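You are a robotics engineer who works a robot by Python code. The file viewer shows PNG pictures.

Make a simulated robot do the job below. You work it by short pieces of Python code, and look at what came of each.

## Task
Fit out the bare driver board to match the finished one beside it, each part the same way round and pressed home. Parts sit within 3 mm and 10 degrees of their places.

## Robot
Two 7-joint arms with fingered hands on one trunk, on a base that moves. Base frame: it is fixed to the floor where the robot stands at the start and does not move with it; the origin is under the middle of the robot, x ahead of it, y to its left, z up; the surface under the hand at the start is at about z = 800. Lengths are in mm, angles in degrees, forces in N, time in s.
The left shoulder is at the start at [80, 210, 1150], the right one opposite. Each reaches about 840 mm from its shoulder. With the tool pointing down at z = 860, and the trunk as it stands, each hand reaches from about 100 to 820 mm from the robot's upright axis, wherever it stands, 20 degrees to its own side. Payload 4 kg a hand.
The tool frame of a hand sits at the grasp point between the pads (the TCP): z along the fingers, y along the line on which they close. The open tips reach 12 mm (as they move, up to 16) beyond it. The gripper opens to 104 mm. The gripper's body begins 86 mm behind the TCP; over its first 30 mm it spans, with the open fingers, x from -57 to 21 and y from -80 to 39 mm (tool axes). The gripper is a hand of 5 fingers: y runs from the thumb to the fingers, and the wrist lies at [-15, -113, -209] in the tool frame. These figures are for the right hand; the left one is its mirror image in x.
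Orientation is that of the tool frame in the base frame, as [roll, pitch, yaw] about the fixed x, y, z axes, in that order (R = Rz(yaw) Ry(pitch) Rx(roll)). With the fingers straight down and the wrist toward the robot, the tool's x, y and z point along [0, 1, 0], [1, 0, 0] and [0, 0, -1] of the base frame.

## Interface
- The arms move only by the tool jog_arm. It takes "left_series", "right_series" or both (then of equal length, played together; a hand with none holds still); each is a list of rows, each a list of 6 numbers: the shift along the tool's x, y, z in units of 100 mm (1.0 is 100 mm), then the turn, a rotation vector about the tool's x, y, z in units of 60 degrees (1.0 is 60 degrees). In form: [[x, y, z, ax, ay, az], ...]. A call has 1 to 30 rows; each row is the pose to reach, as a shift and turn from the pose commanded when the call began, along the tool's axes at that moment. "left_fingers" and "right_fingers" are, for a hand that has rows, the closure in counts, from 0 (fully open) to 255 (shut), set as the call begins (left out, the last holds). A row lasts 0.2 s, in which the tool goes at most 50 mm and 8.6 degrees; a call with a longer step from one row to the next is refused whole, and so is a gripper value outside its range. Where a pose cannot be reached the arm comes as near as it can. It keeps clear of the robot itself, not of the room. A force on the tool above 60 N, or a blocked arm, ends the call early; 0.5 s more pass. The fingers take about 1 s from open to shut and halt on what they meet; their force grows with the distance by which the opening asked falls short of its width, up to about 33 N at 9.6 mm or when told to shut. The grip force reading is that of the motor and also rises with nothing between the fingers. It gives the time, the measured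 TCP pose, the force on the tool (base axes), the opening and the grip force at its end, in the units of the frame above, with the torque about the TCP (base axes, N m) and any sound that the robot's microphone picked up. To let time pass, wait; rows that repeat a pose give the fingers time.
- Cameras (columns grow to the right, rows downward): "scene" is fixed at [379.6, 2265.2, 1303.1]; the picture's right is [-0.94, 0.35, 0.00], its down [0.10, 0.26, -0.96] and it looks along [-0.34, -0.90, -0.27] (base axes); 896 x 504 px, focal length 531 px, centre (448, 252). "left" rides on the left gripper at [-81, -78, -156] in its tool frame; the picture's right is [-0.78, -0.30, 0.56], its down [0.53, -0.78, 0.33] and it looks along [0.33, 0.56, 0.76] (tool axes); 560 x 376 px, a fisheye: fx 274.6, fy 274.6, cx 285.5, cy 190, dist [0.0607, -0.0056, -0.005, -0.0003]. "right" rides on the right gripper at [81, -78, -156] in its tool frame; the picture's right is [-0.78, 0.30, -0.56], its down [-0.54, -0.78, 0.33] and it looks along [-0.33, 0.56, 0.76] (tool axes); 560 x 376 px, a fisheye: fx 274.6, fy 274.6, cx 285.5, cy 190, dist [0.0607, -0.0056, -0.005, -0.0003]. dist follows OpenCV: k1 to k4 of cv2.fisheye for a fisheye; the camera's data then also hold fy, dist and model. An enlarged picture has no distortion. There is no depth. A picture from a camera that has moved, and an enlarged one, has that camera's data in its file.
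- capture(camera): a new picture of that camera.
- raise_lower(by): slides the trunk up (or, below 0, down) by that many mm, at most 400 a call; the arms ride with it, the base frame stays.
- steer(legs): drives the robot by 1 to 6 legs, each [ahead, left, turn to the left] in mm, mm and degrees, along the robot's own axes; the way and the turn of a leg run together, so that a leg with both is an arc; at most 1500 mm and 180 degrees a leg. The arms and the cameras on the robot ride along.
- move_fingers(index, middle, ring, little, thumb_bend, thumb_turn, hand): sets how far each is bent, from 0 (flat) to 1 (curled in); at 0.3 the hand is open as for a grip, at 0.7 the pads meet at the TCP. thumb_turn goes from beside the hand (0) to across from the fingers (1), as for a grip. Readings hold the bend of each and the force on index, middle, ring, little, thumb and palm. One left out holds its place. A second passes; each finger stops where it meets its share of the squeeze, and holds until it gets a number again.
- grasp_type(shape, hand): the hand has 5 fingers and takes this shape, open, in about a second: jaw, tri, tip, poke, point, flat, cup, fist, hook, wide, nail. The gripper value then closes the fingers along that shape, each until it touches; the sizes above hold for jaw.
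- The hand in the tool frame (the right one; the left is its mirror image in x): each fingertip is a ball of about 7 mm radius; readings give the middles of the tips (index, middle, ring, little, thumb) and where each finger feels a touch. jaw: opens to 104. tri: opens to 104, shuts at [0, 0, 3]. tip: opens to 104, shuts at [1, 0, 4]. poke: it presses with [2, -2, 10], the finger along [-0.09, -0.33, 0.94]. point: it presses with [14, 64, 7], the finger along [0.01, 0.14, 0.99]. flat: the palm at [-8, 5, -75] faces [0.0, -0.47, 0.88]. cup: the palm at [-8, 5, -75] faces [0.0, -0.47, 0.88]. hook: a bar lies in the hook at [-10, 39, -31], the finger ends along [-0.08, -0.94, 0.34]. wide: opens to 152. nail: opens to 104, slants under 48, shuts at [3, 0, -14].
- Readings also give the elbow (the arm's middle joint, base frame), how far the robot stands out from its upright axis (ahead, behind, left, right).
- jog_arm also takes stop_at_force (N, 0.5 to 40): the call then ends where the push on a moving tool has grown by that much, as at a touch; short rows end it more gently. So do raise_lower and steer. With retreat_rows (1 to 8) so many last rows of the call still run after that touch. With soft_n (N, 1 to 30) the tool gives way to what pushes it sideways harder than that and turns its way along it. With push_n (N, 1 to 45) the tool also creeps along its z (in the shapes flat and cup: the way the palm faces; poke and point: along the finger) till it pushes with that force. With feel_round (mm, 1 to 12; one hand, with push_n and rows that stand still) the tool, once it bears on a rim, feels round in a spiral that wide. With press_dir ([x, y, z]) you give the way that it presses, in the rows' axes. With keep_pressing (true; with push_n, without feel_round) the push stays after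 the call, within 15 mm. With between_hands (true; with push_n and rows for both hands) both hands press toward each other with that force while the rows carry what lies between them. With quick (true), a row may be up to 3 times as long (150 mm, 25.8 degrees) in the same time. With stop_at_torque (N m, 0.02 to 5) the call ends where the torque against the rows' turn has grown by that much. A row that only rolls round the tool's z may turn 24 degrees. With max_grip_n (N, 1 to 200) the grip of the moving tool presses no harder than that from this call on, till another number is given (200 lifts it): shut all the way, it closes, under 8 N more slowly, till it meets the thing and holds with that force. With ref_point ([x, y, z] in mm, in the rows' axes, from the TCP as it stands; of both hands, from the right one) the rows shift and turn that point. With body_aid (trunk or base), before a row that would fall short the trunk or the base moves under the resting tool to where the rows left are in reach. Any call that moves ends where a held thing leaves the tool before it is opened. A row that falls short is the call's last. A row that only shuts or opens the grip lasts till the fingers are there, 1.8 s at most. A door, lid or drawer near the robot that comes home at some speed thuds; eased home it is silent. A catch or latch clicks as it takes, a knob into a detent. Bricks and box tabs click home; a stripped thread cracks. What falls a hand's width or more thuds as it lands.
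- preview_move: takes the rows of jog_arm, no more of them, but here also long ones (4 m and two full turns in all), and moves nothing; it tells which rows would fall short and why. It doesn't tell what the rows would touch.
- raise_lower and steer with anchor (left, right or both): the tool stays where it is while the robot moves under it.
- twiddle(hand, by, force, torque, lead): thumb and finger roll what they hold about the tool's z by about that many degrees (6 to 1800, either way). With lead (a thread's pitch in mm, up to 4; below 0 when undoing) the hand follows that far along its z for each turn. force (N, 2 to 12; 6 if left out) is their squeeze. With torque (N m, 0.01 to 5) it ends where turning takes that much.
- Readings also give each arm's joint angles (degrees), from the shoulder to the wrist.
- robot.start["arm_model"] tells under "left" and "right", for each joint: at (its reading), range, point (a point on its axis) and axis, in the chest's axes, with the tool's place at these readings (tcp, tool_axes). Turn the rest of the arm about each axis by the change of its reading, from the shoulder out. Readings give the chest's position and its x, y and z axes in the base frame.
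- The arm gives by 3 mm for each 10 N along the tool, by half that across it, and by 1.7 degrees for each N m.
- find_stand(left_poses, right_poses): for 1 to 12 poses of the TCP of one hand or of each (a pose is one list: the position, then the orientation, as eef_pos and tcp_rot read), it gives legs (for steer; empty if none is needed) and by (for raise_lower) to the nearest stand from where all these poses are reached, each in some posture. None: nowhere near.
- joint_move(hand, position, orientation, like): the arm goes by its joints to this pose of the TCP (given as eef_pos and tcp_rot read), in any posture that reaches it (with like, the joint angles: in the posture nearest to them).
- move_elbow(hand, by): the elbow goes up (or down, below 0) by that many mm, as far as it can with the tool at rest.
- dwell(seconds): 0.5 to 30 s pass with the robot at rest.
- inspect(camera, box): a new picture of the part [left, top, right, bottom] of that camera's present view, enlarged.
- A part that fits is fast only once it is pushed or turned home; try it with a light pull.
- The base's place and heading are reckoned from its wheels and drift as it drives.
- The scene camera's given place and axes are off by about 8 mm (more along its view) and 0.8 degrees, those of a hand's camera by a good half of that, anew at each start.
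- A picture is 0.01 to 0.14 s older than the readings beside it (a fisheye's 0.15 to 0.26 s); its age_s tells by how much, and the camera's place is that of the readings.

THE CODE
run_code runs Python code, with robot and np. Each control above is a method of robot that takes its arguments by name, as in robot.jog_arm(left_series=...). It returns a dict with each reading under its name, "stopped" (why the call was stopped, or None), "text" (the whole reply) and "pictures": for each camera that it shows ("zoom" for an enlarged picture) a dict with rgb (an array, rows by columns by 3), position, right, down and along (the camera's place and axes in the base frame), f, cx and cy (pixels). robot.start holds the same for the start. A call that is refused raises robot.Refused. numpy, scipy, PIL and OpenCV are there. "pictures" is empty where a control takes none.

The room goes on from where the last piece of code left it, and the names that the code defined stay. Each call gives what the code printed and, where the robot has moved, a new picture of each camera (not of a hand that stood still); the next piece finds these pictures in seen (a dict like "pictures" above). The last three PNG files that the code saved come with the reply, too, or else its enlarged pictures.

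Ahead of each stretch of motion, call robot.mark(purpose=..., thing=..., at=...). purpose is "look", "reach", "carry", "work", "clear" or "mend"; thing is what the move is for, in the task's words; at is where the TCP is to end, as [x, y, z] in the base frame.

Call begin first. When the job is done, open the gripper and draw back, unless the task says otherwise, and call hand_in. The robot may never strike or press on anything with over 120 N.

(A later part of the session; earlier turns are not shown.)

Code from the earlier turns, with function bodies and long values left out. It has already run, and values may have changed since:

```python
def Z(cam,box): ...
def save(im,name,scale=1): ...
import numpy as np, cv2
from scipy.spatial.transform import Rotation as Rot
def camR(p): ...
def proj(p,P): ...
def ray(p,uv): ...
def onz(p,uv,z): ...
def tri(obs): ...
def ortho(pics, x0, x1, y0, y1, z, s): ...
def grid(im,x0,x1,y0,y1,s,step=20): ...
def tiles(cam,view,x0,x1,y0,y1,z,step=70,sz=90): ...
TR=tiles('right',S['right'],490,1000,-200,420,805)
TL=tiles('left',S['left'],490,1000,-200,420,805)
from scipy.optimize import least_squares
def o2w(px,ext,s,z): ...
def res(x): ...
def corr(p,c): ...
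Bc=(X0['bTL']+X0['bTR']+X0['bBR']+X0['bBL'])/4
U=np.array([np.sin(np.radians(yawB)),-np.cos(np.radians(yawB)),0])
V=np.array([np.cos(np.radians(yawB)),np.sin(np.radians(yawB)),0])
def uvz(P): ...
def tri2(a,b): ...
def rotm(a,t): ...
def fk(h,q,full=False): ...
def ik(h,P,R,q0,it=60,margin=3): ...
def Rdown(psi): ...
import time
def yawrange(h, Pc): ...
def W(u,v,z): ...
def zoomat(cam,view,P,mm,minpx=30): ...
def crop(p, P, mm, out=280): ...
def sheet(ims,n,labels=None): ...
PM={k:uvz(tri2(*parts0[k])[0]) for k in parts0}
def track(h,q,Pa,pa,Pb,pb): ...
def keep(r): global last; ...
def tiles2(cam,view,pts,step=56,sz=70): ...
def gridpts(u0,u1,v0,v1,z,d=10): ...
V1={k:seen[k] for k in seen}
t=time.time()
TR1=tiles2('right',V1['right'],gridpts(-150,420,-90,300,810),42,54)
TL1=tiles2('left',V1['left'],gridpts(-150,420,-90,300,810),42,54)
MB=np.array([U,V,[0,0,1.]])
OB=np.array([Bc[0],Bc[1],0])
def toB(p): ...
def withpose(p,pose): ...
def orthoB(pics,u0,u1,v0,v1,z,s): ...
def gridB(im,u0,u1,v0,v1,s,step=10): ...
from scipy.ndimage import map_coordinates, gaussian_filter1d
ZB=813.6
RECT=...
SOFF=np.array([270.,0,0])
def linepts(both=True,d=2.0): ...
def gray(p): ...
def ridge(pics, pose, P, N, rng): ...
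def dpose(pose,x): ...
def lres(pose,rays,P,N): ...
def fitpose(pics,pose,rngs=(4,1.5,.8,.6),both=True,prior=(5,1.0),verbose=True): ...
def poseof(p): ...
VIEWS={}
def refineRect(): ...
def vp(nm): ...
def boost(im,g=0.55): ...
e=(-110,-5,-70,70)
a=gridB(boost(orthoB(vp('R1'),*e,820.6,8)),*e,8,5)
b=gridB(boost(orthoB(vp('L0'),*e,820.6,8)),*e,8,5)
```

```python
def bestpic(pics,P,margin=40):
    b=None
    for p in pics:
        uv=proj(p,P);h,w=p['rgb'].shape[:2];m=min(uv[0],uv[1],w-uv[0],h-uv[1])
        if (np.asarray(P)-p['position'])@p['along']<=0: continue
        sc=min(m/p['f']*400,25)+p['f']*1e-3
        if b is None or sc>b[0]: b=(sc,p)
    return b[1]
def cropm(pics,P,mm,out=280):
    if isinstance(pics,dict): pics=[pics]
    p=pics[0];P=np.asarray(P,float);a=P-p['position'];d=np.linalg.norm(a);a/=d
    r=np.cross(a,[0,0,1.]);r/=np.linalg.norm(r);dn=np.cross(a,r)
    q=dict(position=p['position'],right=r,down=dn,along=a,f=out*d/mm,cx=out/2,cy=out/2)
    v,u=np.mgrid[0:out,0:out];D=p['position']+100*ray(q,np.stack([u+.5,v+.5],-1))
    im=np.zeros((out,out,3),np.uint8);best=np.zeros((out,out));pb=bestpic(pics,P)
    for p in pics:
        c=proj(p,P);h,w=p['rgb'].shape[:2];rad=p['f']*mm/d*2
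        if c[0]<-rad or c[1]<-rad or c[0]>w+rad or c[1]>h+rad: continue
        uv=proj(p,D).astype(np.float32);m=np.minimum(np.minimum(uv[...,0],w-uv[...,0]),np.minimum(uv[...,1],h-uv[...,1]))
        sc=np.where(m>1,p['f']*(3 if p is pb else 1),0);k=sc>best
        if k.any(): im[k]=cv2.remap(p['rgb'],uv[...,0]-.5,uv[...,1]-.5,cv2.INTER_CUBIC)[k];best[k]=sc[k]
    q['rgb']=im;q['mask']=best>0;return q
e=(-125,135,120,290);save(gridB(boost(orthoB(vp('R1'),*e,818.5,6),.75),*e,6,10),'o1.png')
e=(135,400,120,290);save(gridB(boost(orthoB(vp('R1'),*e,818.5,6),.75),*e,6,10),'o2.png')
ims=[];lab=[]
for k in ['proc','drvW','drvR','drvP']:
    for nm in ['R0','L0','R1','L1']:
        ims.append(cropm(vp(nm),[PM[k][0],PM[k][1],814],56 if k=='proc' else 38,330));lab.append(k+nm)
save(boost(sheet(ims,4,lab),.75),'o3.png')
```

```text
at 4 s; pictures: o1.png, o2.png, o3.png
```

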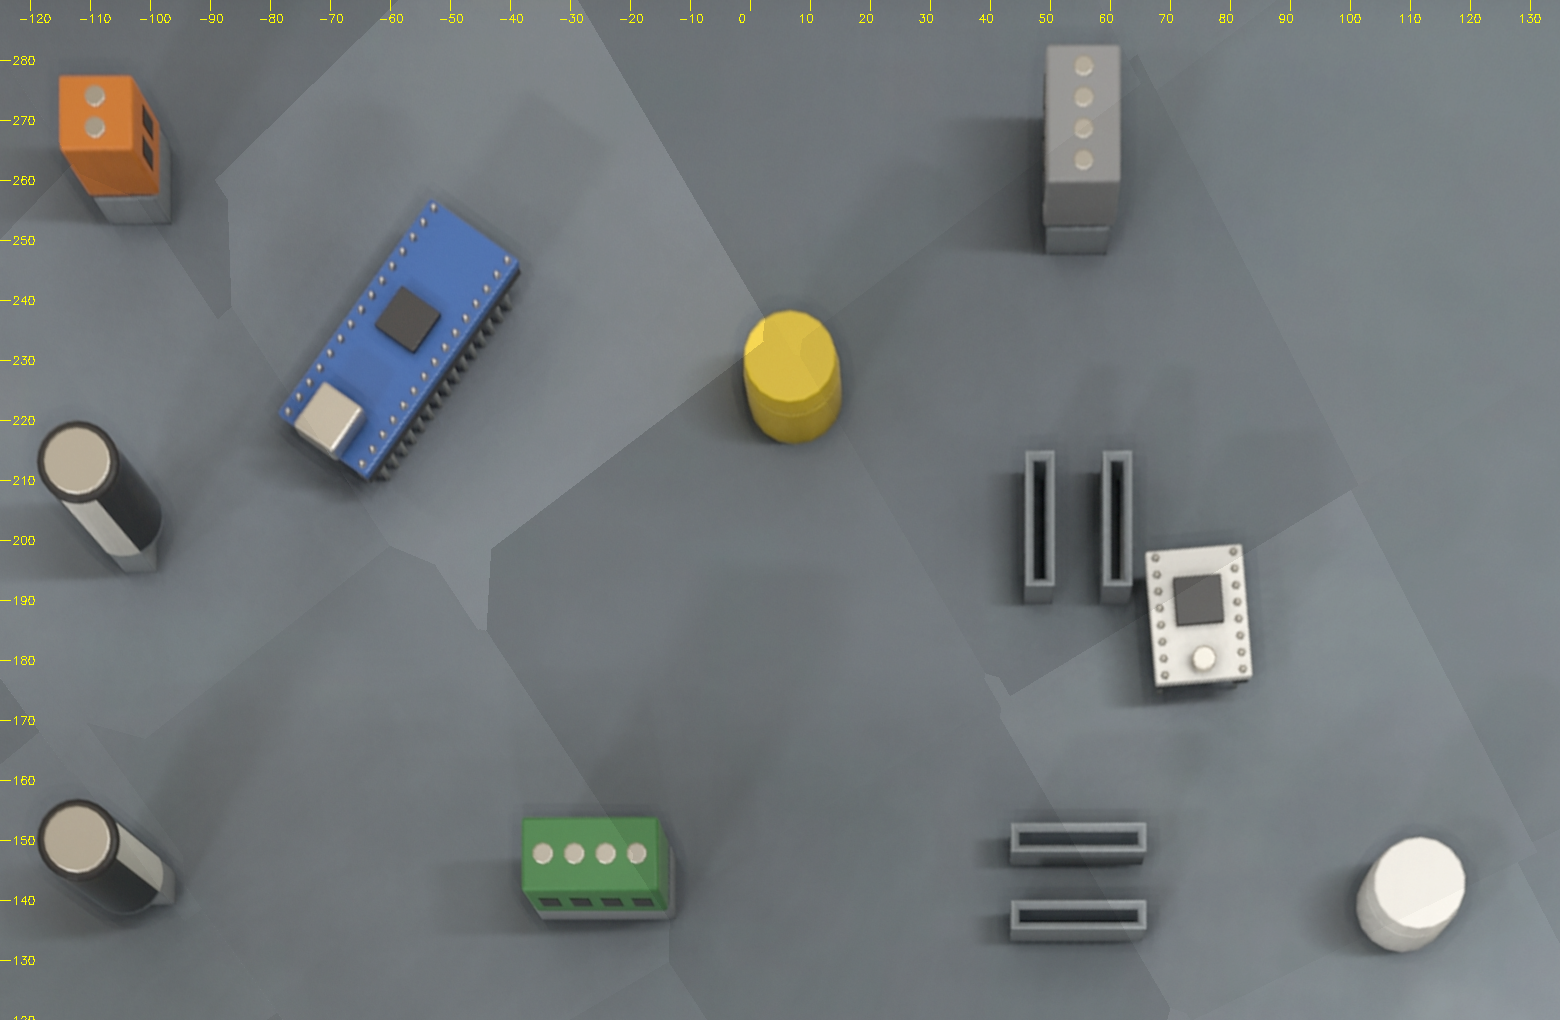

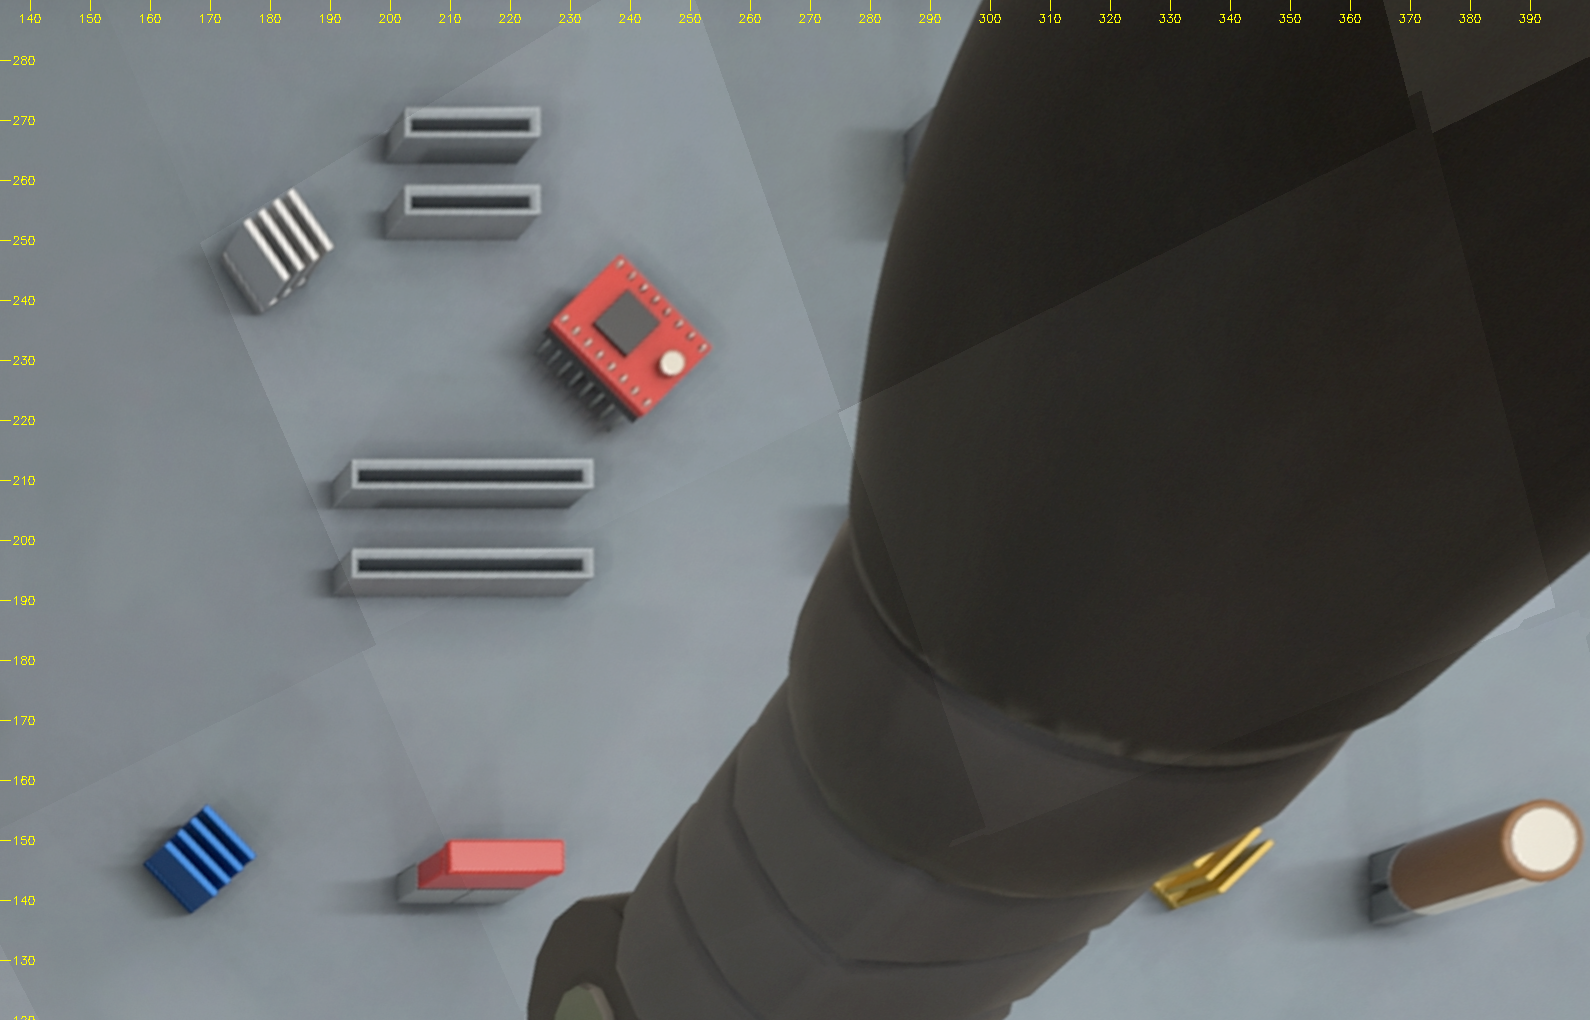

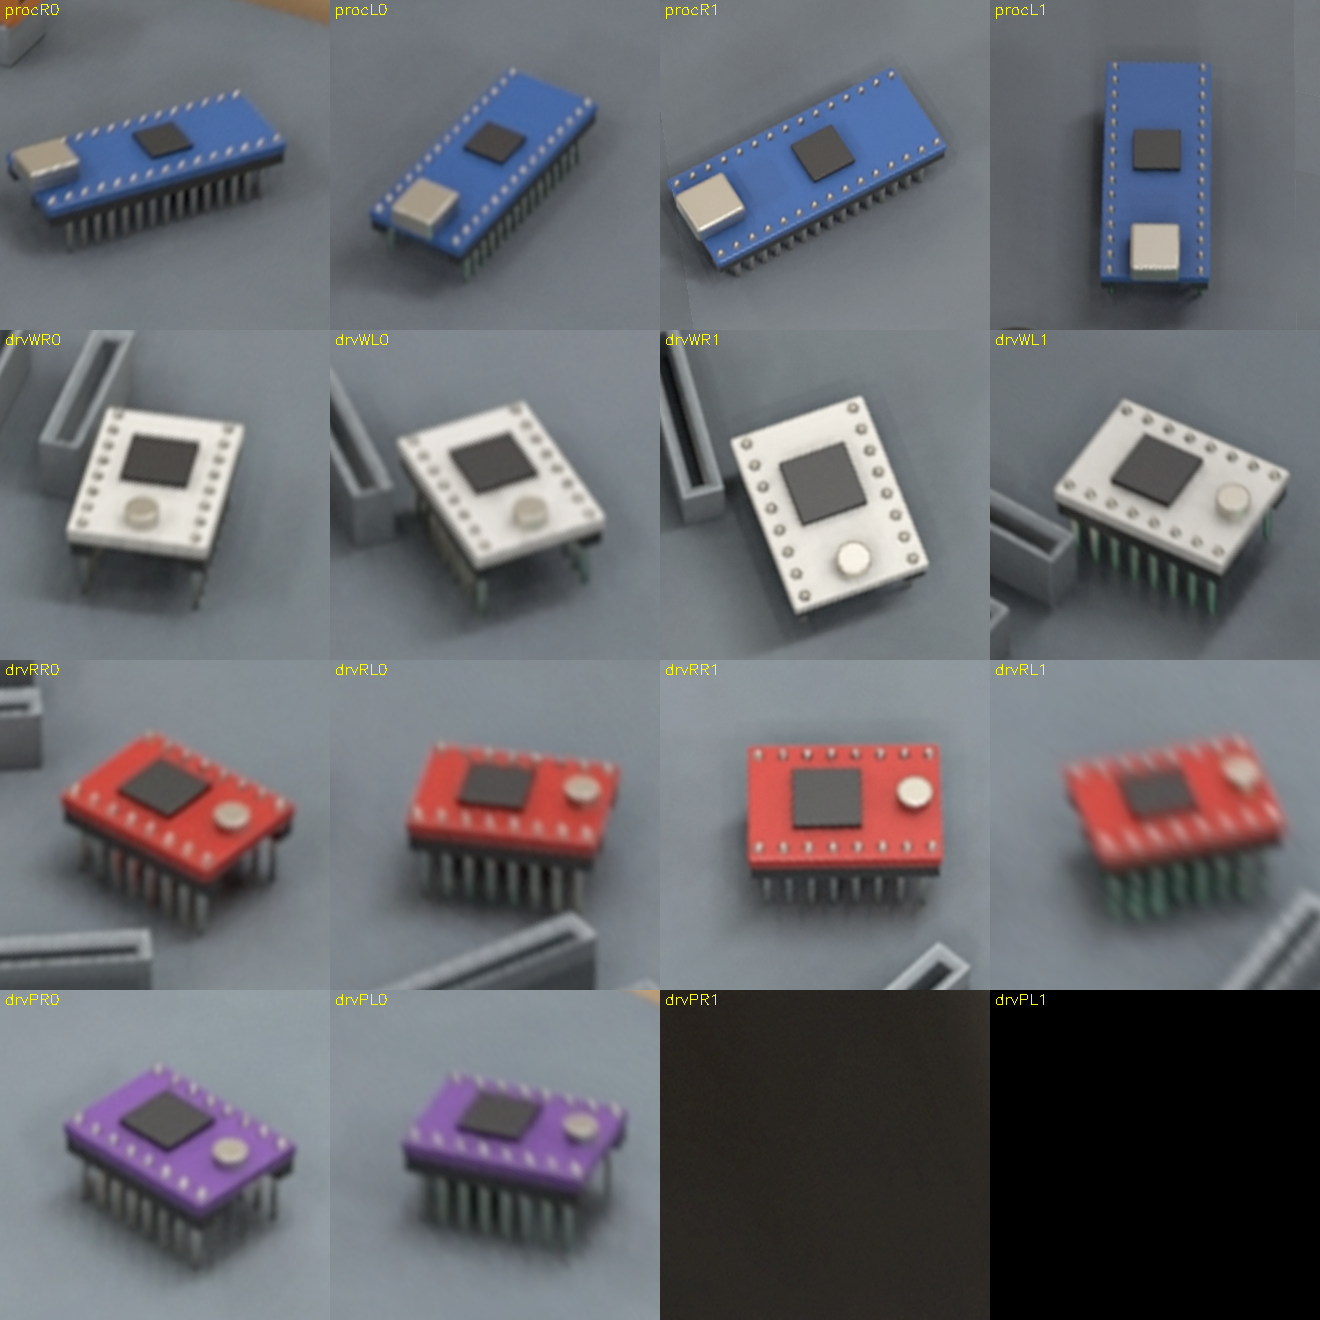

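```python
lib2=r'''
from scipy.ndimage import map_coordinates, gaussian_filter, gaussian_filter1d
from scipy.optimize import least_squares
def Rz(d): return Rot.from_euler('z',d,degrees=True).as_matrix()
def BOX(cx,cy,z0,z1,lx,ly,w=1): return ('box',np.array([cx-lx/2,cy-ly/2,z0]),np.array([cx+lx/2,cy+ly/2,z1]),w)
def CYL(cx,cy,z0,z1,d,w=1,d1=None): return ('cyl',np.array([cx,cy,z0,z1,d/2,(d1 or d)/2]),None,w)
def hit(prims,X,C):
    # is segment X->C (part frame) blocked by a primitive
    D=C-X;L=np.linalg.norm(D,axis=1,keepdims=True);D=D/L;O=X+D*0.25;b=np.zeros(len(X),bool)
    for pr in prims:
        if pr[0]=='box':
            with np.errstate(divide='ignore',invalid='ignore'):
                t1=(pr[1]+.04-O)/D;t2=(pr[2]-.04-O)/D
            tn=np.nanmax(np.minimum(t1,t2),1);tf=np.nanmin(np.maximum(t1,t2),1);b|=(tf>np.maximum(tn,0))
        else:
            cx,cy,z0,z1,r,r1=pr[1];r=min(r,r1)-.08;o=O[:,:2]-[cx,cy];d=D[:,:2];a=(d*d).sum(1)+1e-12;bb=(o*d).sum(1);c=(o*o).sum(1)-r*r;q=bb*bb-a*c
            s=np.sqrt(np.maximum(q,0));ta=(-bb-s)/a;tb=(-bb+s)/a;tz1=(z0+.04-O[:,2])/D[:,2];tz2=(z1-.04-O[:,2])/D[:,2]
            b|=(q>0)&(np.minimum(tb,np.maximum(tz1,tz2))>np.maximum(np.maximum(ta,np.minimum(tz1,tz2)),0))
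    return b
def samples(prims,C,counts=None,d=0.6):
    # edge sample points, tangents, weights, facing flag (part frame); counts fixes the sampling
    X=[];T=[];Wt=[];F=[];cn=[];it=iter(counts) if counts is not None else None
    def N_(L):
        n=next(it) if it else max(1,int(L/d));cn.append(n);return n
    for pr in prims:
        w=pr[3]
        if pr[0]=='box':
            lo,hi=pr[1],pr[2]
            for a in range(3):
                b,c=[i for i in range(3) if i!=a]
                for sb in (0,1):
                    for sc in (0,1):
                        n=N_(hi[a]-lo[a]-.8);P=np.zeros((n,3));P[:,a]=lo[a]+.4+(hi[a]-lo[a]-.8)*(np.arange(n)+.5)/n
                        P[:,b]=(lo,hi)[sb][b];P[:,c]=(lo,hi)[sc][c]
                        fb=(C[b]-P[0,b])*(2*sb-1)>0;fc=(C[c]-P[0,c])*(2*sc-1)>0
                        X.append(P);T.append(np.tile(np.eye(3)[a],(n,1)));Wt.append(np.full(n,w*(.5 if fb and fc else 1)));F.append(np.full(n,fb or fc))
        else:
            cx,cy,z0,z1,r0,r1=pr[1];ac=np.arctan2(C[1]-cy,C[0]-cx)
            for z,r,top in ((z0,r0,0),(z1,r1,1)):
                n=N_(2*np.pi*r);a=np.arange(n)*2*np.pi/n
                X.append(np.stack([cx+r*np.cos(a),cy+r*np.sin(a),np.full(n,z)],1));T.append(np.stack([-np.sin(a),np.cos(a),0*a],1))
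                side=np.cos(a-ac)>0.05;face=(C[2]>z) if top else (C[2]<z)
                Wt.append(w*np.where(side&face,.5,1));F.append(side|face)
            da=np.arccos(min(1,r0/np.hypot(C[0]-cx,C[1]-cy)))
            for s in (-1,1):
                n=N_(z1-z0);k=(np.arange(n)+.5)/n;a=ac+s*da;r=r0+(r1-r0)*k
                X.append(np.stack([cx+r*np.cos(a),cy+r*np.sin(a),z0+(z1-z0)*k],1));T.append(np.tile([0,0,1.],(n,1)));Wt.append(np.full(n,w));F.append(np.full(n,True))
    return np.vstack(X),np.vstack(T),np.concatenate(Wt),np.concatenate(F),cn
def capsblock(caps,Xw,C):
    b=np.zeros(len(Xw),bool)
    if not caps: return b
    D=C-Xw;D/=np.linalg.norm(D,axis=1,keepdims=True)
    for c,r in caps:
        t=np.maximum(((c-Xw)*D).sum(1),0);b|=np.linalg.norm(Xw+D*t[:,None]-c,axis=1)<r
    return b
def visible(prims,R,t,p,caps=None):
    C=R.T@(p['position']-t);X,T,w,F,cn=samples(prims,C)
    v=F&~hit(prims,X,C);Xw=X@R.T+t;v&=~capsblock(caps,Xw,p['position'])
    return X,T,w,v,cn
def prep(p):
    if 'lab' not in p:
        im=(p['rgb'].astype(np.float32)/255)**0.7*255;p['lab']=[gaussian_filter(im[...,i],0.7) for i in range(3)]
    return p['lab']
def search(p,uv,nn,rng):
    ss=np.arange(-rng-2,rng+2.01,.5);tt=np.stack([-nn[:,1],nn[:,0]],1);G=0
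    for ch in prep(p):
        pr=0
        for o in (-2,0,2):
            Q=uv[:,None]+ss[None,:,None]*nn[:,None]+o*tt[:,None];pr=pr+map_coordinates(ch,[Q[...,1]-.5,Q[...,0]-.5],order=1,mode='nearest')/3
        G=G+np.gradient(pr,axis=1)**2*4
    G=np.sqrt(G);pk=(G[:,1:-1]>G[:,:-2])&(G[:,1:-1]>=G[:,2:])&(np.abs(ss[1:-1])<=rng)
    sc=np.where(pk,np.sqrt(G[:,1:-1])*np.exp(-.5*(ss[1:-1]/(rng*.9))**2),0);j=sc.argmax(1)+1;i=np.arange(len(uv))
    a,b,c=G[i,j-1],G[i,j],G[i,j+1];off=np.clip(.5*(a-c)/np.minimum(a-2*b+c,-1e-6),-1,1)
    return ss[j]+.5*off,np.where(sc.max(1)>0,b,0)
def edgescore(prims,R,t,pics,caps=None,shifts=None,sig=1.5):
    # oriented gradient score for many translations
    tot=np.zeros(len(shifts))
    for p in pics:
        X,T,w,v,cn=visible(prims,R,t,p,caps);v&=w>0
        if not v.any(): continue
        Xw=X[v]@R.T+t;uv=proj(p,Xw);tn=proj(p,Xw+T[v]@R.T*.1)-uv;tn/=np.linalg.norm(tn,axis=1,keepdims=True)+1e-9;nn=np.stack([-tn[:,1],tn[:,0]],1)
        key=('st',sig)
        if key not in p:
            gx=[np.gradient(c,axis=1) for c in prep(p)];gy=[np.gradient(c,axis=0) for c in prep(p)]
            xx=sum(a*a for a in gx);yy=sum(a*a for a in gy);xy=sum(a*b for a,b in zip(gx,gy));m=np.sqrt(xx+yy)+1e-6;k=np.minimum(m,10)/m**2*(m>1.0)
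            p[key]=[gaussian_filter(a*k,sig) for a in (xx,xy,yy)]
        xx,xy,yy=p[key];duv=proj(p,t+shifts)-proj(p,t);Q=np.rint(uv[None]+duv[:,None]-.5).astype(int);h,wd=xx.shape
        a=np.clip(Q[...,1],0,h-1);b=np.clip(Q[...,0],0,wd-1)
        s=xx[a,b]*(nn[:,0]**2-.7*nn[:,1]**2)+xy[a,b]*3.4*nn[:,0]*nn[:,1]+yy[a,b]*(nn[:,1]**2-.7*nn[:,0]**2)
        tot+=(s*w[v]).sum(1)
    return tot
def coarse(prims,R,t,pics,caps=None,rng=(2,2,2),st=.4,yaws=(0,),sig=1.5):
    sh=np.stack(np.meshgrid(*[np.arange(-r,r+1e-6,st) if r>0 else [0.] for r in rng],indexing='ij'),-1).reshape(-1,3);b=None
    for y in yaws:
        R2=Rz(y)@R if np.isscalar(y) else Rot.from_rotvec(np.radians(y)).as_matrix()@R
        s=edgescore(prims,R2,t,pics,caps,sh,sig)
        if b is None or s.max()>b[0]: b=(s.max(),R2,t+sh[s.argmax()])
    return b[1],b[2]
def fitpart(model,dims,R,t,pics,caps=None,free=(),sig_t=(3,3,3),sig_r=(3,3,5),rngs=(1.0,.6,.4,.3),sig_d=1.0,verbose=True):
    R0,t0,d0=R.copy(),np.array(t,float),dict(dims);x=np.zeros(6+len(free))
    def un(x):
        d=dict(d0)
        for i,k in enumerate(free): d[k]=d0[k]+x[6+i]
        return Rot.from_rotvec(np.radians(x[3:6])).as_matrix()@R0,t0+x[:3],d
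    for rng in rngs:
        R,t,d=un(x);prims=model(d);M=[]
        for p in pics:
            X,T,w,v,cn=visible(prims,R,t,p,caps);Xw=X@R.T+t;uv=proj(p,Xw);s=p['f']/np.linalg.norm(t-p['position']);h,wd=p['rgb'].shape[:2]
            v&=(w>0)&(uv[:,0]>5)&(uv[:,1]>5)&(uv[:,0]<wd-5)&(uv[:,1]<h-5)
            tn=proj(p,Xw+T@R.T*.1)-uv;ln=np.linalg.norm(tn,axis=1);v&=ln>.025*s;tn/=ln[:,None]+1e-9;nn=np.stack([-tn[:,1],tn[:,0]],1)
            idx=np.where(v)[0]
            if not len(idx): continue
            off,g=search(p,uv[idx],nn[idx],rng*s);ok=g>1.5;idx=idx[ok]
            M.append((p,cn,idx,uv[idx]+off[ok,None]*nn[idx],nn[idx],np.sqrt(w[idx]*np.clip(g[ok]/6,0,1)),s,X))
        def f(x,raw=False):
            R,t,d=un(x);r=[];prims=model(d) if free else None
            for p,cn,idx,q,nn,w,s,X in M:
                if free: X=samples(prims,R.T@(p['position']-t),cn)[0]
                e=((proj(p,X[idx]@R.T+t)-q)*nn).sum(1)/s
                r.append(e if raw else w*np.sign(e)*np.sqrt(np.log1p((e/(rng*.35))**2)))
            if raw: return r
            return np.concatenate(r+[x[:3]/np.array(sig_t),x[3:6]/np.array(sig_r),x[6:]/sig_d])
        sol=least_squares(f,x,diff_step=None,max_nfev=25);x=sol.x
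    R,t,d=un(x);r=f(x,True)
    if verbose: print('  fit n',[len(a) for a in r],'mad',[round(float(np.median(np.abs(a))),2) if len(a) else None for a in r],{k:round(d[k],2) for k in free})
    return R,t,d
def overlay(p,prims,R,t,caps=None,col=(0,255,255),im=None,g=.75):
    if im is None: im=(255*(p['rgb']/255.)**g).astype(np.uint8)
    X,T,w,v,cn=visible(prims,R,t,p,caps);uv=proj(p,X[v]@R.T+t)
    for a in uv: cv2.circle(im,(int(round((a[0]-.5)*8)),int(round((a[1]-.5)*8))),6,col,-1,cv2.LINE_AA,3)
    return im
def ang(R):
    # yaw of the part about z; lean of its z axis toward +u and +v
    return np.degrees([np.arctan2(R[1,0],R[0,0]),np.arcsin(R[0,2]),np.arcsin(R[1,2])])
'''
open('lib2.py','w').write(lib2);exec(lib2)
def m_term(d): return [BOX(0,0,0,d['h'],d['lx'],d['ly']),BOX(0,0,-d['pl'],0,d['px'],d['py'],d['pw'])]
def m_fuse(d): return [BOX(0,0,0,d['h']-2,d['lx']-d['ox'],d['ly']-d['oy']),BOX(0,0,d['h']-2,d['h'],d['lx'],d['ly'])]+[BOX(s*4.65,0,-d['pl'],0,d['px'],d['py'],d['pw']) for s in (-1,1)]
def m_relay(d): return [BOX(0,0,0,d['h'],d['lx'],d['ly'])]+[BOX(0,s*4.5,-d['pl'],0,d['px'],d['py'],d['pw']) for s in (-1,1)]
def m_can(d): return [CYL(0,0,0,d['h'],d['d'])]+[BOX(0,s*d['ps'],-d['pl'],0,d['px'],d['px'],d['pw']) for s in (-1,1)]
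def m_knob(d): return [CYL(0,0,0,d['h'],d['d'],1,d['d1'])]
def m_drv(d): return [BOX(0,0,d['hh'],d['h'],d['lx'],d['ly']),BOX(d['cx'],0,d['h'],d['h']+d['ch'],d['cs'],d['cs'])]+[BOX(0,s*(d['ly']/2-1.3),0,d['hh'],d['lx'],2.6,.3) for s in (-1,1)]+[CYL(d['ox'],d['oy'],d['h'],d['h']+d['oh'],4,.5)]+[BOX(0,s*d['ps'],-d['pl'],0,d['px'],.7,0) for s in (-1,1)]
def m_proc(d): return [BOX(0,0,d['hh'],d['h'],d['lx'],d['ly']),BOX(d['cx'],0,d['h'],d['h']+d['ch'],d['cs'],d['cs'])]+[BOX(0,s*(d['ly']/2-1.3),0,d['hh'],d['lx'],2.6,.3) for s in (-1,1)]+[BOX(d['ox'],0,d['h'],d['h']+d['oh'],d['ol'],d['ow'])]+[BOX(0,s*d['ps'],-d['pl'],0,d['px'],.7,0) for s in (-1,1)]
def m_hs(d): return [BOX(0,0,0,d['b'],d['lx'],d['ly'],.7)]+[BOX((i-1.5)*(d['lx']-d['ft'])/3,0,d['b'],d['h'],d['ft'],d['ly'],1 if i in (0,3) else .5) for i in range(4)]
TYPES={'term4':[m_term,dict(h=15,lx=22,ly=12,pl=6.5,px=19,py=7,pw=0)],'term2':[m_term,dict(h=15,lx=12,ly=12,pl=6.5,px=9,py=7,pw=0)],
'fuse':[m_fuse,dict(h=14,lx=19,ly=5.5,ox=.6,oy=1.,pl=6.5,px=5,py=.8,pw=0)],'relay':[m_relay,dict(h=18,lx=19,ly=15.5,pl=6.5,px=5,py=.8,pw=0)],
'cap':[m_can,dict(h=23,d=12.5,ps=3.4,pl=6.5,px=1,pw=0)],'buz':[m_can,dict(h=11,d=13.5,ps=3.4,pl=6.5,px=1,pw=0)],'knob':[m_knob,dict(h=15.5,d=16,d1=15.3)],
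'drv':[m_drv,dict(h=4.1,hh=2.5,lx=22,ly=16,cx=-(-2),ch=1,cs=8,ox=-8,oy=-1,oh=2,ps=6.4,pl=7,px=19)],
'proc':[m_proc,dict(h=4.1,hh=2.5,lx=43,ly=18,cx=4,ch=1,cs=8,ox=-17.5,oh=3.5,ol=9,ow=8,ps=7.5,pl=7,px=37)],
'hs':[m_hs,dict(h=11,b=1.5,lx=9.5,ly=11.5,ft=1)]}
# name: type, u, v, z of body bottom, yaw of part x-axis
PART={'power':('term2',-105,265,814,-90),'termF':('term4',55,265,814,90),'termA':('term4',-25,145,814,180),'termB':('term4',295,205,814,0),
'fuseY':('fuse',295,265,814,90),'fuseR':('fuse',215,145,814,0),'relay':('relay',295,145,814,0),'buz':('buz',375,265,814,90),
'capA':('cap',-105,205,814,0),'capB':('cap',-105,145,814,90),'capF':('cap',375,145,814,0),'knobY':('knob',6.7,229.4,806,0),'knobW':('knob',110.8,142.1,806,0),
'drvW':('drv',75,187.5,813.5,94),'drvR':('drv',240.5,234,813.5,137),'drvP':('drv',370.5,204.5,813.5,120),'proc':('proc',-58.5,233.5,813.5,53),
'hsB':('hs',170.3,148.5,806,45),'hsS':('hs',182.9,251.5,806,37),'hsG':('hs',339.5,148.5,806,-52)}
POSE={}
def fitmat(k,free=(),views=None):
    ty,u,v,z,yaw=PART[k];mod,d=TYPES[ty];t0=np.array([u,v,z],float);R=Rz(yaw)
    if views is None: views=['R0','L0']+(['R1','L1'] if u<250 else [])
    mm=60 if ty=='proc' else 40
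    pics=[cropm(vp(nm),t0+[0,0,d['h']/2],mm,mm*8) for nm in views];pics=[p for p in pics if p['mask'][mm*2:-mm*2,mm*2:-mm*2].all()]
    R,t_=coarse(mod(d),R,t0,pics,rng=(2,2,1.6),yaws=(-6,-3,0,3,6) if ty in('drv','proc','hs') else (0,))
    R,t_,d2=fitpart(mod,d,R,t_,pics,free=free,sig_r=(.02,.02,5 if ty not in('cap','buz','knob') else .01))
    print(k,t_.round(2),ang(R).round(1));POSE[k]=(R,t_)
    return d2,[cv2.resize(overlay(p,mod(d2),R,t_),(320,320),interpolation=cv2.INTER_AREA) for p in pics]
ims=[]
for k,fr in [('termA',('h','lx','ly')),('fuseR',('h','lx','ly','ox','oy')),('capB',('h','d')),('knobW',('h','d','d1'))]:
    d2,im=fitmat(k,fr);TYPES[PART[k][0]][1]=d2;ims+=im+[np.zeros((320,320,3),np.uint8)]*(4-len(im))
save(sheet(ims,4),'o1.png');ims=[]
for k,fr in [('drvW',('lx','ly','cx','ch','cs','ox','oy','oh','hh')),('proc',('lx','ly','cx','ch','cs','ox','oh','ol','ow','hh')),('hsB',('h','lx','ly','ft')),('power',('h','lx','ly'))]:
    d2,im=fitmat(k,fr);TYPES[PART[k][0]][1]=d2;ims+=im+[np.zeros((320,320,3),np.uint8)]*(4-len(im))
save(sheet(ims,4),'o2.png')
```

```text
fit n [205, 212, 208, 217] mad [0.08, 0.07, 0.07, 0.13] {'h': np.float64(13.22), 'lx': np.float64(21.98), 'ly': np.float64(11.69)}
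termA [-25.05 144.63 816.53] [-179.9    0.     0. ]
  fit n [179, 125, 186, 139] mad [0.06, 0.06, 0.04, 0.12] {'h': np.float64(13.66), 'lx': np.float64(18.66), 'ly': np.float64(4.66), 'ox': np.float64(0.13), 'oy': np.float64(0.91)}
fuseR [214.87 144.55 814.74] [ 0.1 -0.   0. ]
  fit n [157, 120, 168, 157] mad [0.05, 0.05, 0.08, 0.08] {'h': np.float64(21.68), 'd': np.float64(12.64)}
capB [-105.02  144.8   816.32] [90. -0. -0.]
  fit n [153, 150, 166, 160] mad [0.06, 0.06, 0.09, 0.09] {'h': np.float64(14.41), 'd': np.float64(16.05), 'd1': np.float64(15.06)}
knobW [110.8  141.8  808.07] [ 0.  0. -0.]
  fit n [352, 303, 348, 345] mad [0.08, 0.1, 0.08, 0.08] {'lx': np.float64(21.99), 'ly': np.float64(16.12), 'cx': np.float64(2.07), 'ch': np.float64(0.81), 'cs': np.float64(7.84), 'ox': np.float64(-7.87), 'oy': np.float64(-0.02), 'oh': np.float64(1.79), 'hh': np.float64(2.29)}
drvW [ 74.77 187.63 814.71] [94.6 -0.  -0. ]
  fit n [500, 507, 553, 459] mad [0.07, 0.12, 0.03, 0.05] {'lx': np.float64(43.92), 'ly': np.float64(18.01), 'cx': np.float64(3.01), 'ch': np.float64(1.22), 'cs': np.float64(7.82), 'ox': np.float64(-18.47), 'oh': np.float64(3.94), 'ol': np.float64(8.82), 'ow': np.float64(7.87), 'hh': np.float64(2.52)}
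proc [-58.58 233.81 814.52] [54.5 -0.  -0. ]
  fit n [366, 356, 401] mad [0.04, 0.07, 0.05] {'h': np.float64(11.55), 'lx': np.float64(8.79), 'ly': np.float64(11.72), 'ft': np.float64(0.01)}
hsB [169.44 147.62 807.55] [43.7 -0.   0. ]
  fit n [115, 167, 161, 152] mad [0.13, 0.15, 0.05, 0.04] {'h': np.float64(13.86), 'lx': np.float64(12.1), 'ly': np.float64(11.77)}
power [-105.02  264.69  815.85] [-90.   0.  -0.]
at 4 s; pictures: o1.png, o2.png
```

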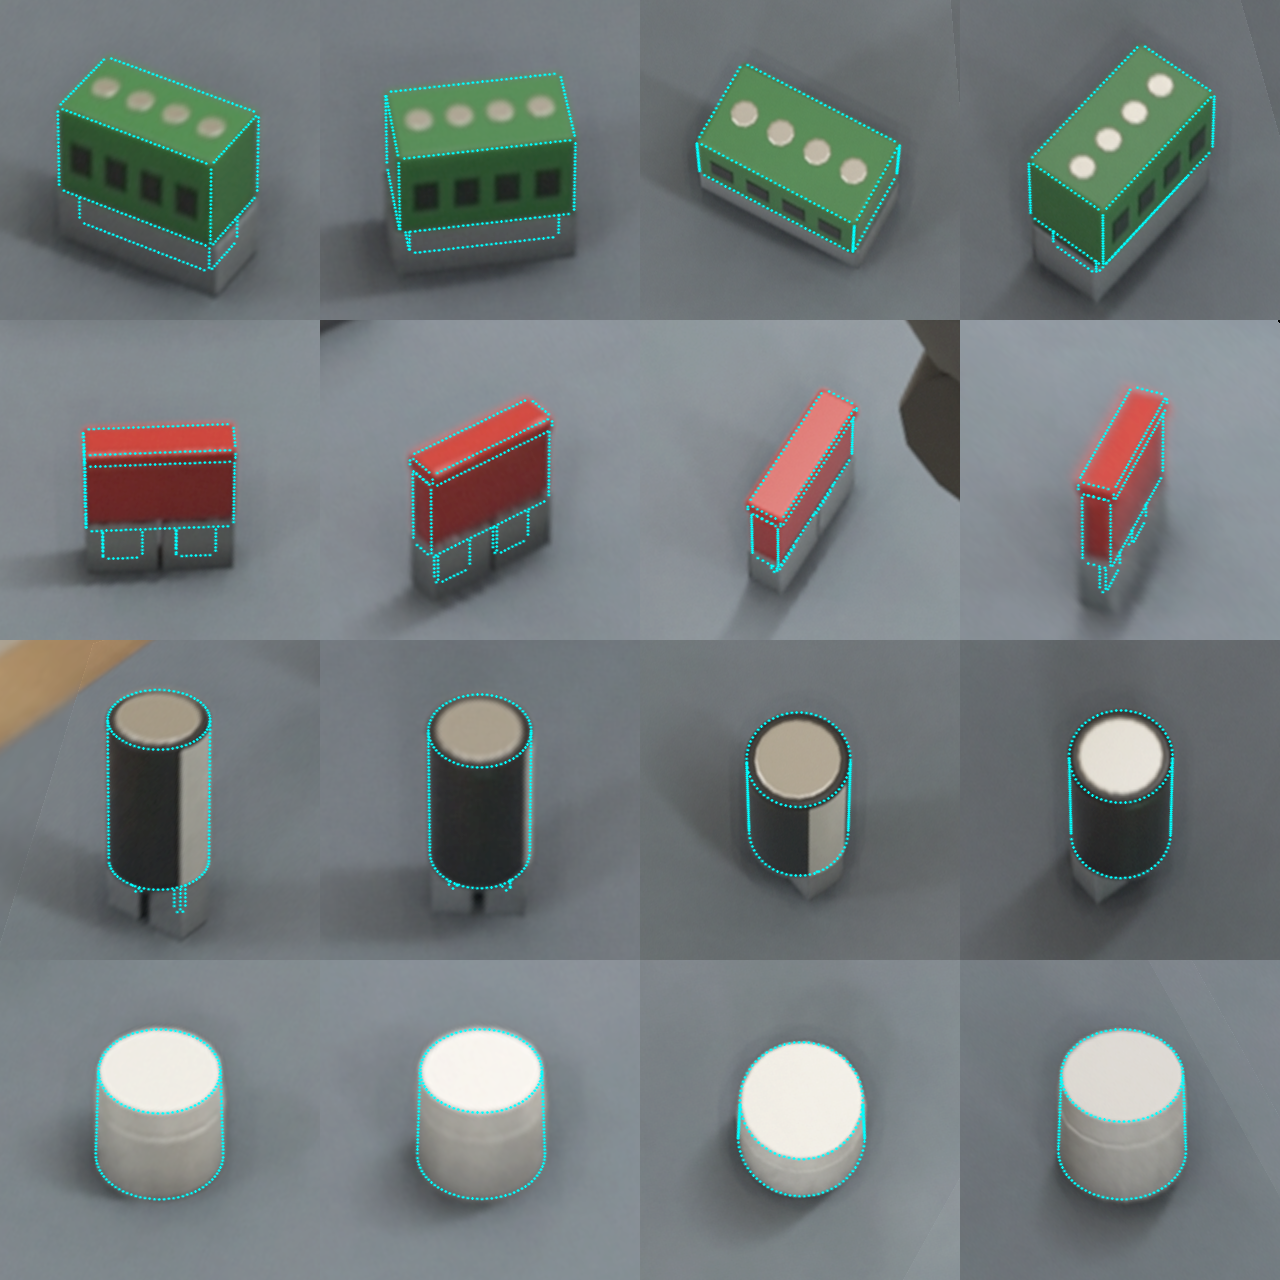

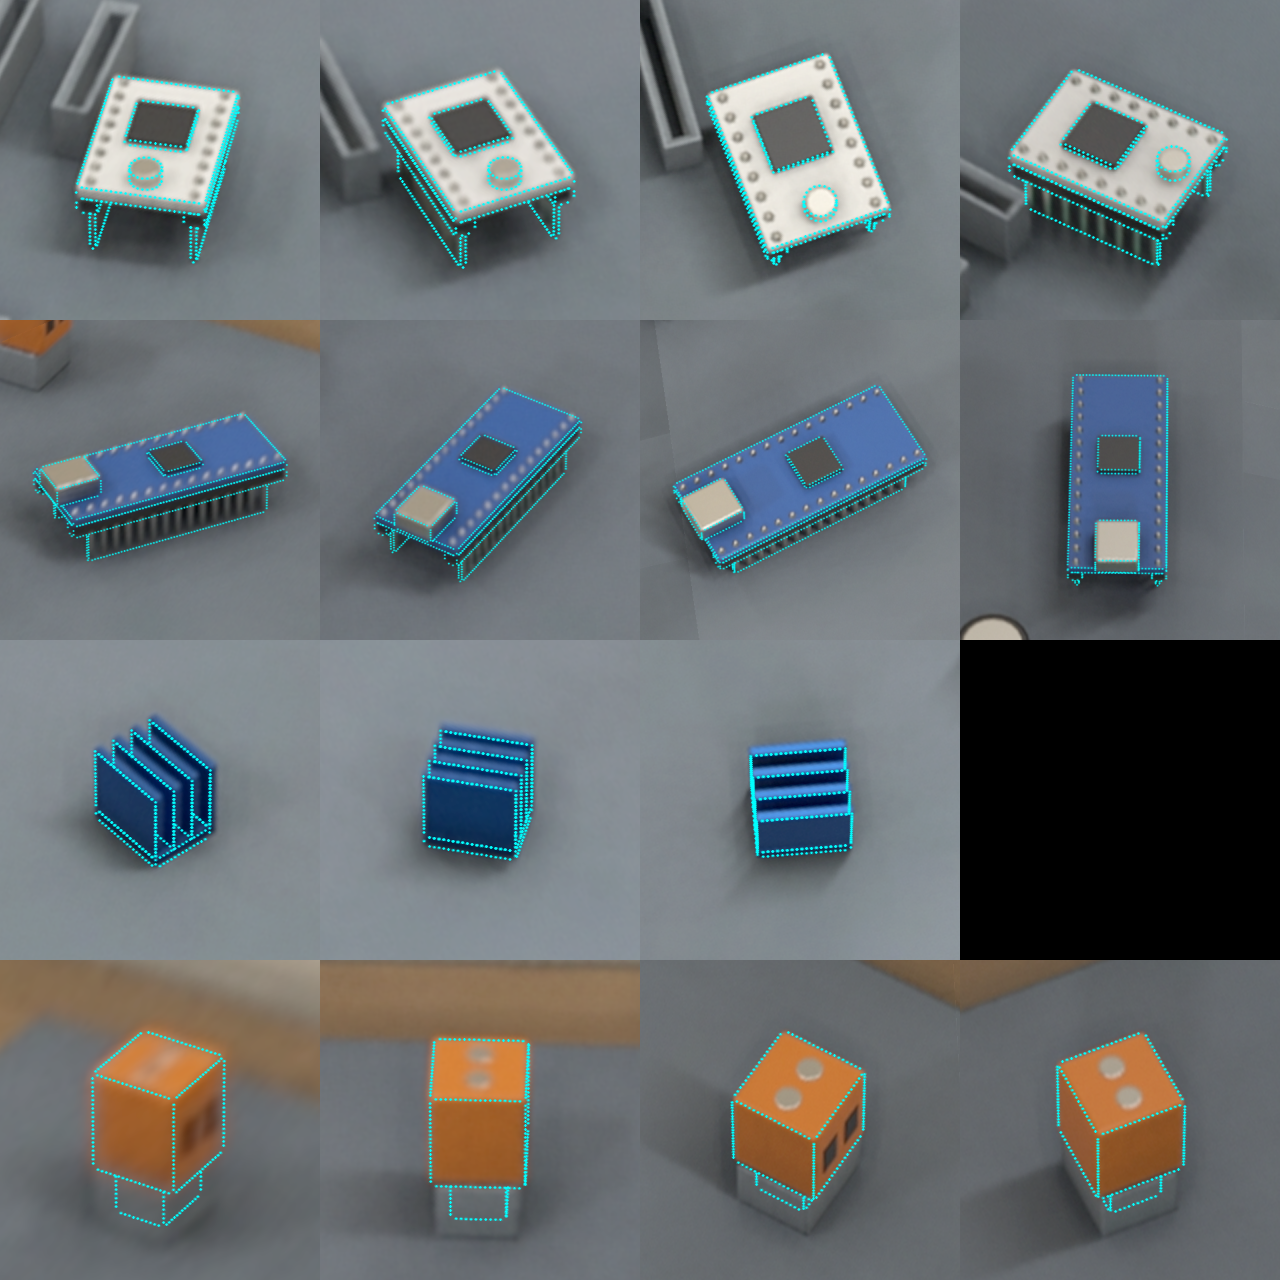

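```python
TYPES['term4'][1].update(h=14,lx=22,ly=12);TYPES['term2'][1].update(h=14,lx=12,ly=12)
TYPES['fuse'][1].update(h=12.8,lx=19,ly=5.2,ox=.4,oy=1.);TYPES['cap'][1].update(h=22,d=12.6);TYPES['knob'][1].update(h=14.8,d=16,d1=15.1)
TYPES['hs'][1].update(h=11.5,lx=10,ly=12,ft=1.1);TYPES['drv'][1].update(lx=22,ly=16,cx=2,ch=1,cs=8,ox=-8,oy=0,oh=2,hh=2.4,h=4.0)
TYPES['proc'][1].update(lx=44,ly=18,cx=3,ch=1.2,cs=8,ox=-18.5,oh=4,ol=9,ow=8,hh=2.4,h=4.0)
for k in PART:
    ty,u,v,z,yaw=PART[k];PART[k]=(ty,u,v-(.35 if z==814 else 0),{814:815.7,806:807.6,813.5:814.6}[z],yaw)
ims=[]
for k,fr in [('relay',('h','lx','ly')),('buz',('h','d')),('fuseY',('h','lx','ly','ox','oy')),('hsS',('h','lx','ly')),('hsG',('h','lx','ly')),('capF',('h','d'))]:
    d2,im=fitmat(k,fr);ims+=im[:2]
    if k in('relay','buz'): TYPES[PART[k][0]][1]=d2
for k in ['termB','drvR','drvP','knobY']:
    d2,im=fitmat(k);ims+=im[:2]
save(sheet(ims,5),'o1.png')
for k in ['termF','termA','power','fuseR','capA','capB','knobW','drvW','proc','hsB']: fitmat(k)
SOCK={k:np.array([round(RECT[k][0]),round(RECT[k][1]-.65)+.65]) for k in RECT};print(SOCK)
print('--- sample')
SAMP={};ims=[]
for k,ty,z in [('power','term2',821.6),('termS','term4',821.6),('termE','term4',821.6),('termF','term4',821.6),('fuseY','fuse',821.6),('fuseR','fuse',821.6),('relay','relay',821.6),('buz','buz',821.6),('capS','cap',821.6),('capE','cap',821.6),('capF','cap',821.6),('knobY','knob',822),('knobW','knob',822),('proc','proc',821.6),('drvS','drv',821.6),('drvE','drv',821.6),('drvF','drv',821.6),('hsS_','hs',826.6),('hsE_','hs',826.6),('hsF_','hs',826.6)]:
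    mod,d=TYPES[ty];s=SOCK[k] if ty!='hs' else SOCK['drv'+k[2]]+[2,0];t0=np.array([s[0],s[1],z])+SOFF;mm=60 if ty=='proc' else 40
    pics=[cropm(vp(nm),t0+[0,0,d['h']/2],mm,mm*8) for nm in ['R0','L0','R1']];pics=[p for p in pics if p['mask'][mm*2:-mm*2,mm*2:-mm*2].all()]
    R,t_=coarse(mod(d),np.eye(3),t0,pics,rng=(1.2,1.2,2.4))
    R,t_,d2=fitpart(mod,d,R,t_,pics,sig_r=(.02,.02,2 if ty not in('cap','buz','knob') else .01),verbose=False)
    SAMP[k]=t_-SOFF;print(k,(t_-SOFF).round(2),(t_-t0).round(2),ang(R)[0].round(1));ims.append(cv2.resize(overlay(pics[0],mod(d2),R,t_),(300,300),interpolation=cv2.INTER_AREA))
save(sheet(ims,5),'o2.png')
```

```text
fit n [190, 177] mad [0.06, 0.09] {'h': np.float64(17.16), 'lx': np.float64(18.54), 'ly': np.float64(14.76)}
relay [294.99 144.84 813.96] [ 0.4  0.  -0. ]
  fit n [129, 99] mad [0.04, 0.14] {'h': np.float64(9.71), 'd': np.float64(13.48)}
buz [374.98 265.05 815.85] [90. -0. -0.]
  fit n [158, 146] mad [0.06, 0.06] {'h': np.float64(12.15), 'lx': np.float64(18.75), 'ly': np.float64(5.54), 'ox': np.float64(0.47), 'oy': np.float64(1.61)}
fuseY [294.59 264.25 816.6 ] [89.8  0.   0. ]
  fit n [353, 345, 382, 217] mad [0.09, 0.09, 0.11, 0.12] {'h': np.float64(12.15), 'lx': np.float64(9.84), 'ly': np.float64(11.81)}
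hsS [182.67 250.39 807.55] [34.9 -0.  -0. ]
  fit n [380, 489] mad [0.08, 0.1] {'h': np.float64(11.92), 'lx': np.float64(9.9), 'ly': np.float64(11.73)}
hsG [339.2  148.84 807.3 ] [-46.   0.  -0.]
  fit n [165, 79] mad [0.05, 0.11] {'h': np.float64(21.67), 'd': np.float64(12.58)}
capF [374.8  144.62 816.39] [ 0. -0.  0.]
  fit n [182, 156] mad [0.07, 0.08] {}
termB [294.86 204.32 815.88] [-0.5 -0.   0. ]
  fit n [321, 342, 336, 321] mad [0.12, 0.11, 0.03, 0.14] {}
drvR [240.26 234.18 814.7 ] [134.6  -0.   -0. ]
  fit n [326, 307] mad [0.07, 0.11] {}
drvP [369.88 203.68 814.9 ] [113.9  -0.    0. ]
  fit n [165, 158, 158, 165] mad [0.06, 0.08, 0.1, 0.11] {}
knobY [  6.83 228.74 807.76] [ 0.  0. -0.]
  fit n [195, 175, 204, 187] mad [0.1, 0.12, 0.06, 0.12] {}
termF [ 54.92 264.63 815.66] [90.  0. -0.]
  fit n [181, 177, 210, 168] mad [0.11, 0.07, 0.06, 0.13] {}
termA [-25.09 144.91 815.54] [-179.9   -0.    -0. ]
  fit n [116, 170, 167, 131] mad [0.13, 0.11, 0.1, 0.05] {}
power [-105.    264.55  815.96] [-89.5   0.   -0. ]
  fit n [182, 139, 177, 122] mad [0.09, 0.09, 0.12, 0.13] {}
fuseR [214.92 144.65 815.22] [1.4 0.  0. ]
  fit n [83, 144, 166, 162] mad [0.11, 0.08, 0.09, 0.08] {}
capA [-105.05  204.75  816.16] [-0. -0. -0.]
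  fit n [151, 116, 167, 160] mad [0.08, 0.07, 0.06, 0.08] {}
capB [-105.02  144.81  816.1 ] [90. -0. -0.]
  fit n [156, 144, 158, 161] mad [0.06, 0.06, 0.09, 0.1] {}
knobW [110.85 141.81 807.68] [ 0. -0. -0.]
  fit n [351, 295, 341, 357] mad [0.1, 0.11, 0.08, 0.11] {}
drvW [ 74.76 187.67 814.61] [94.7 -0.  -0. ]
  fit n [510, 512, 582, 471] mad [0.07, 0.12, 0.04, 0.05] {}
proc [-58.58 233.82 814.6 ] [54.6 -0.   0. ]
  fit n [329, 272, 391] mad [0.08, 0.11, 0.1] {}
hsB [169.89 147.99 807.62] [43.8  0.   0. ]
{'power': array([-75.  ,  54.65]), 'termS': array([-20.  ,  54.65]), 'termE': array([32.  , 54.65]), 'termF': array([84.  , 54.65]), 'fuseY': array([-93.  ,  17.65]), 'fuseR': array([-56.  ,  17.65]), 'capS': array([-20.  ,  17.65]), 'capE': array([32.  , 17.65]), 'capF': array([84.  , 17.65]), 'relay': array([-75.  , -18.35]), 'drvS': array([-20.  , -18.35]), 'drvE': array([ 32.  , -18.35]), 'drvF': array([ 84.  , -18.35]), 'buz': array([-85.  , -56.35]), 'proc': array([-15.  , -56.35]), 'knobY': array([ 45.  , -56.35]), 'knobW': array([ 88.  , -56.35])}
--- sample
power [-75.04  54.66 822.34] [-0.04  0.01  0.74] 0.9
termS [-20.04  54.64 822.24] [-0.04 -0.01  0.64] 0.4
termE [ 31.94  54.65 822.2 ] [-0.06 -0.    0.6 ] 0.4
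termF [ 84.02  54.72 822.16] [0.02 0.07 0.56] 0.5
fuseY [-92.97  17.89 821.98] [0.03 0.24 0.38] -0.0
fuseR [-56.12  17.53 822.54] [-0.12 -0.12  0.94] -0.2
relay [-75.25 -18.5  821.03] [-0.25 -0.15 -0.57] 0.1
buz [-85.1  -56.29 823.06] [-0.1   0.06  1.46] 0.0
capS [-20.01  17.78 821.62] [-0.01  0.13  0.02] -0.0
capE [ 31.87  17.47 822.25] [-0.13 -0.18  0.65] -0.0
capF [ 83.72  17.26 822.59] [-0.28 -0.39  0.99] -0.0
knobY [ 44.83 -56.4  822.65] [-0.17 -0.05  0.65] 0.0
knobW [ 87.99 -56.22 822.34] [-0.01  0.13  0.34] 0.0
proc [-15.05 -56.3  822.58] [-0.05  0.05  0.98] 0.1
drvS [-20.26 -18.47 822.84] [-0.26 -0.12  1.24] -0.1
drvE [ 32.01 -18.29 822.5 ] [0.01 0.06 0.9 ] -0.3
drvF [ 83.87 -18.26 822.4 ] [-0.13  0.09  0.8 ] -0.2
hsS_ [-18.14 -18.34 828.29] [-0.14  0.01  1.69] -0.3
hsE_ [ 34.04 -18.05 828.04] [0.04 0.3  1.44] 0.1
hsF_ [ 86.11 -18.19 828.06] [0.11 0.16 1.46] -0.1
at 4 s; pictures: o1.png, o2.png
```

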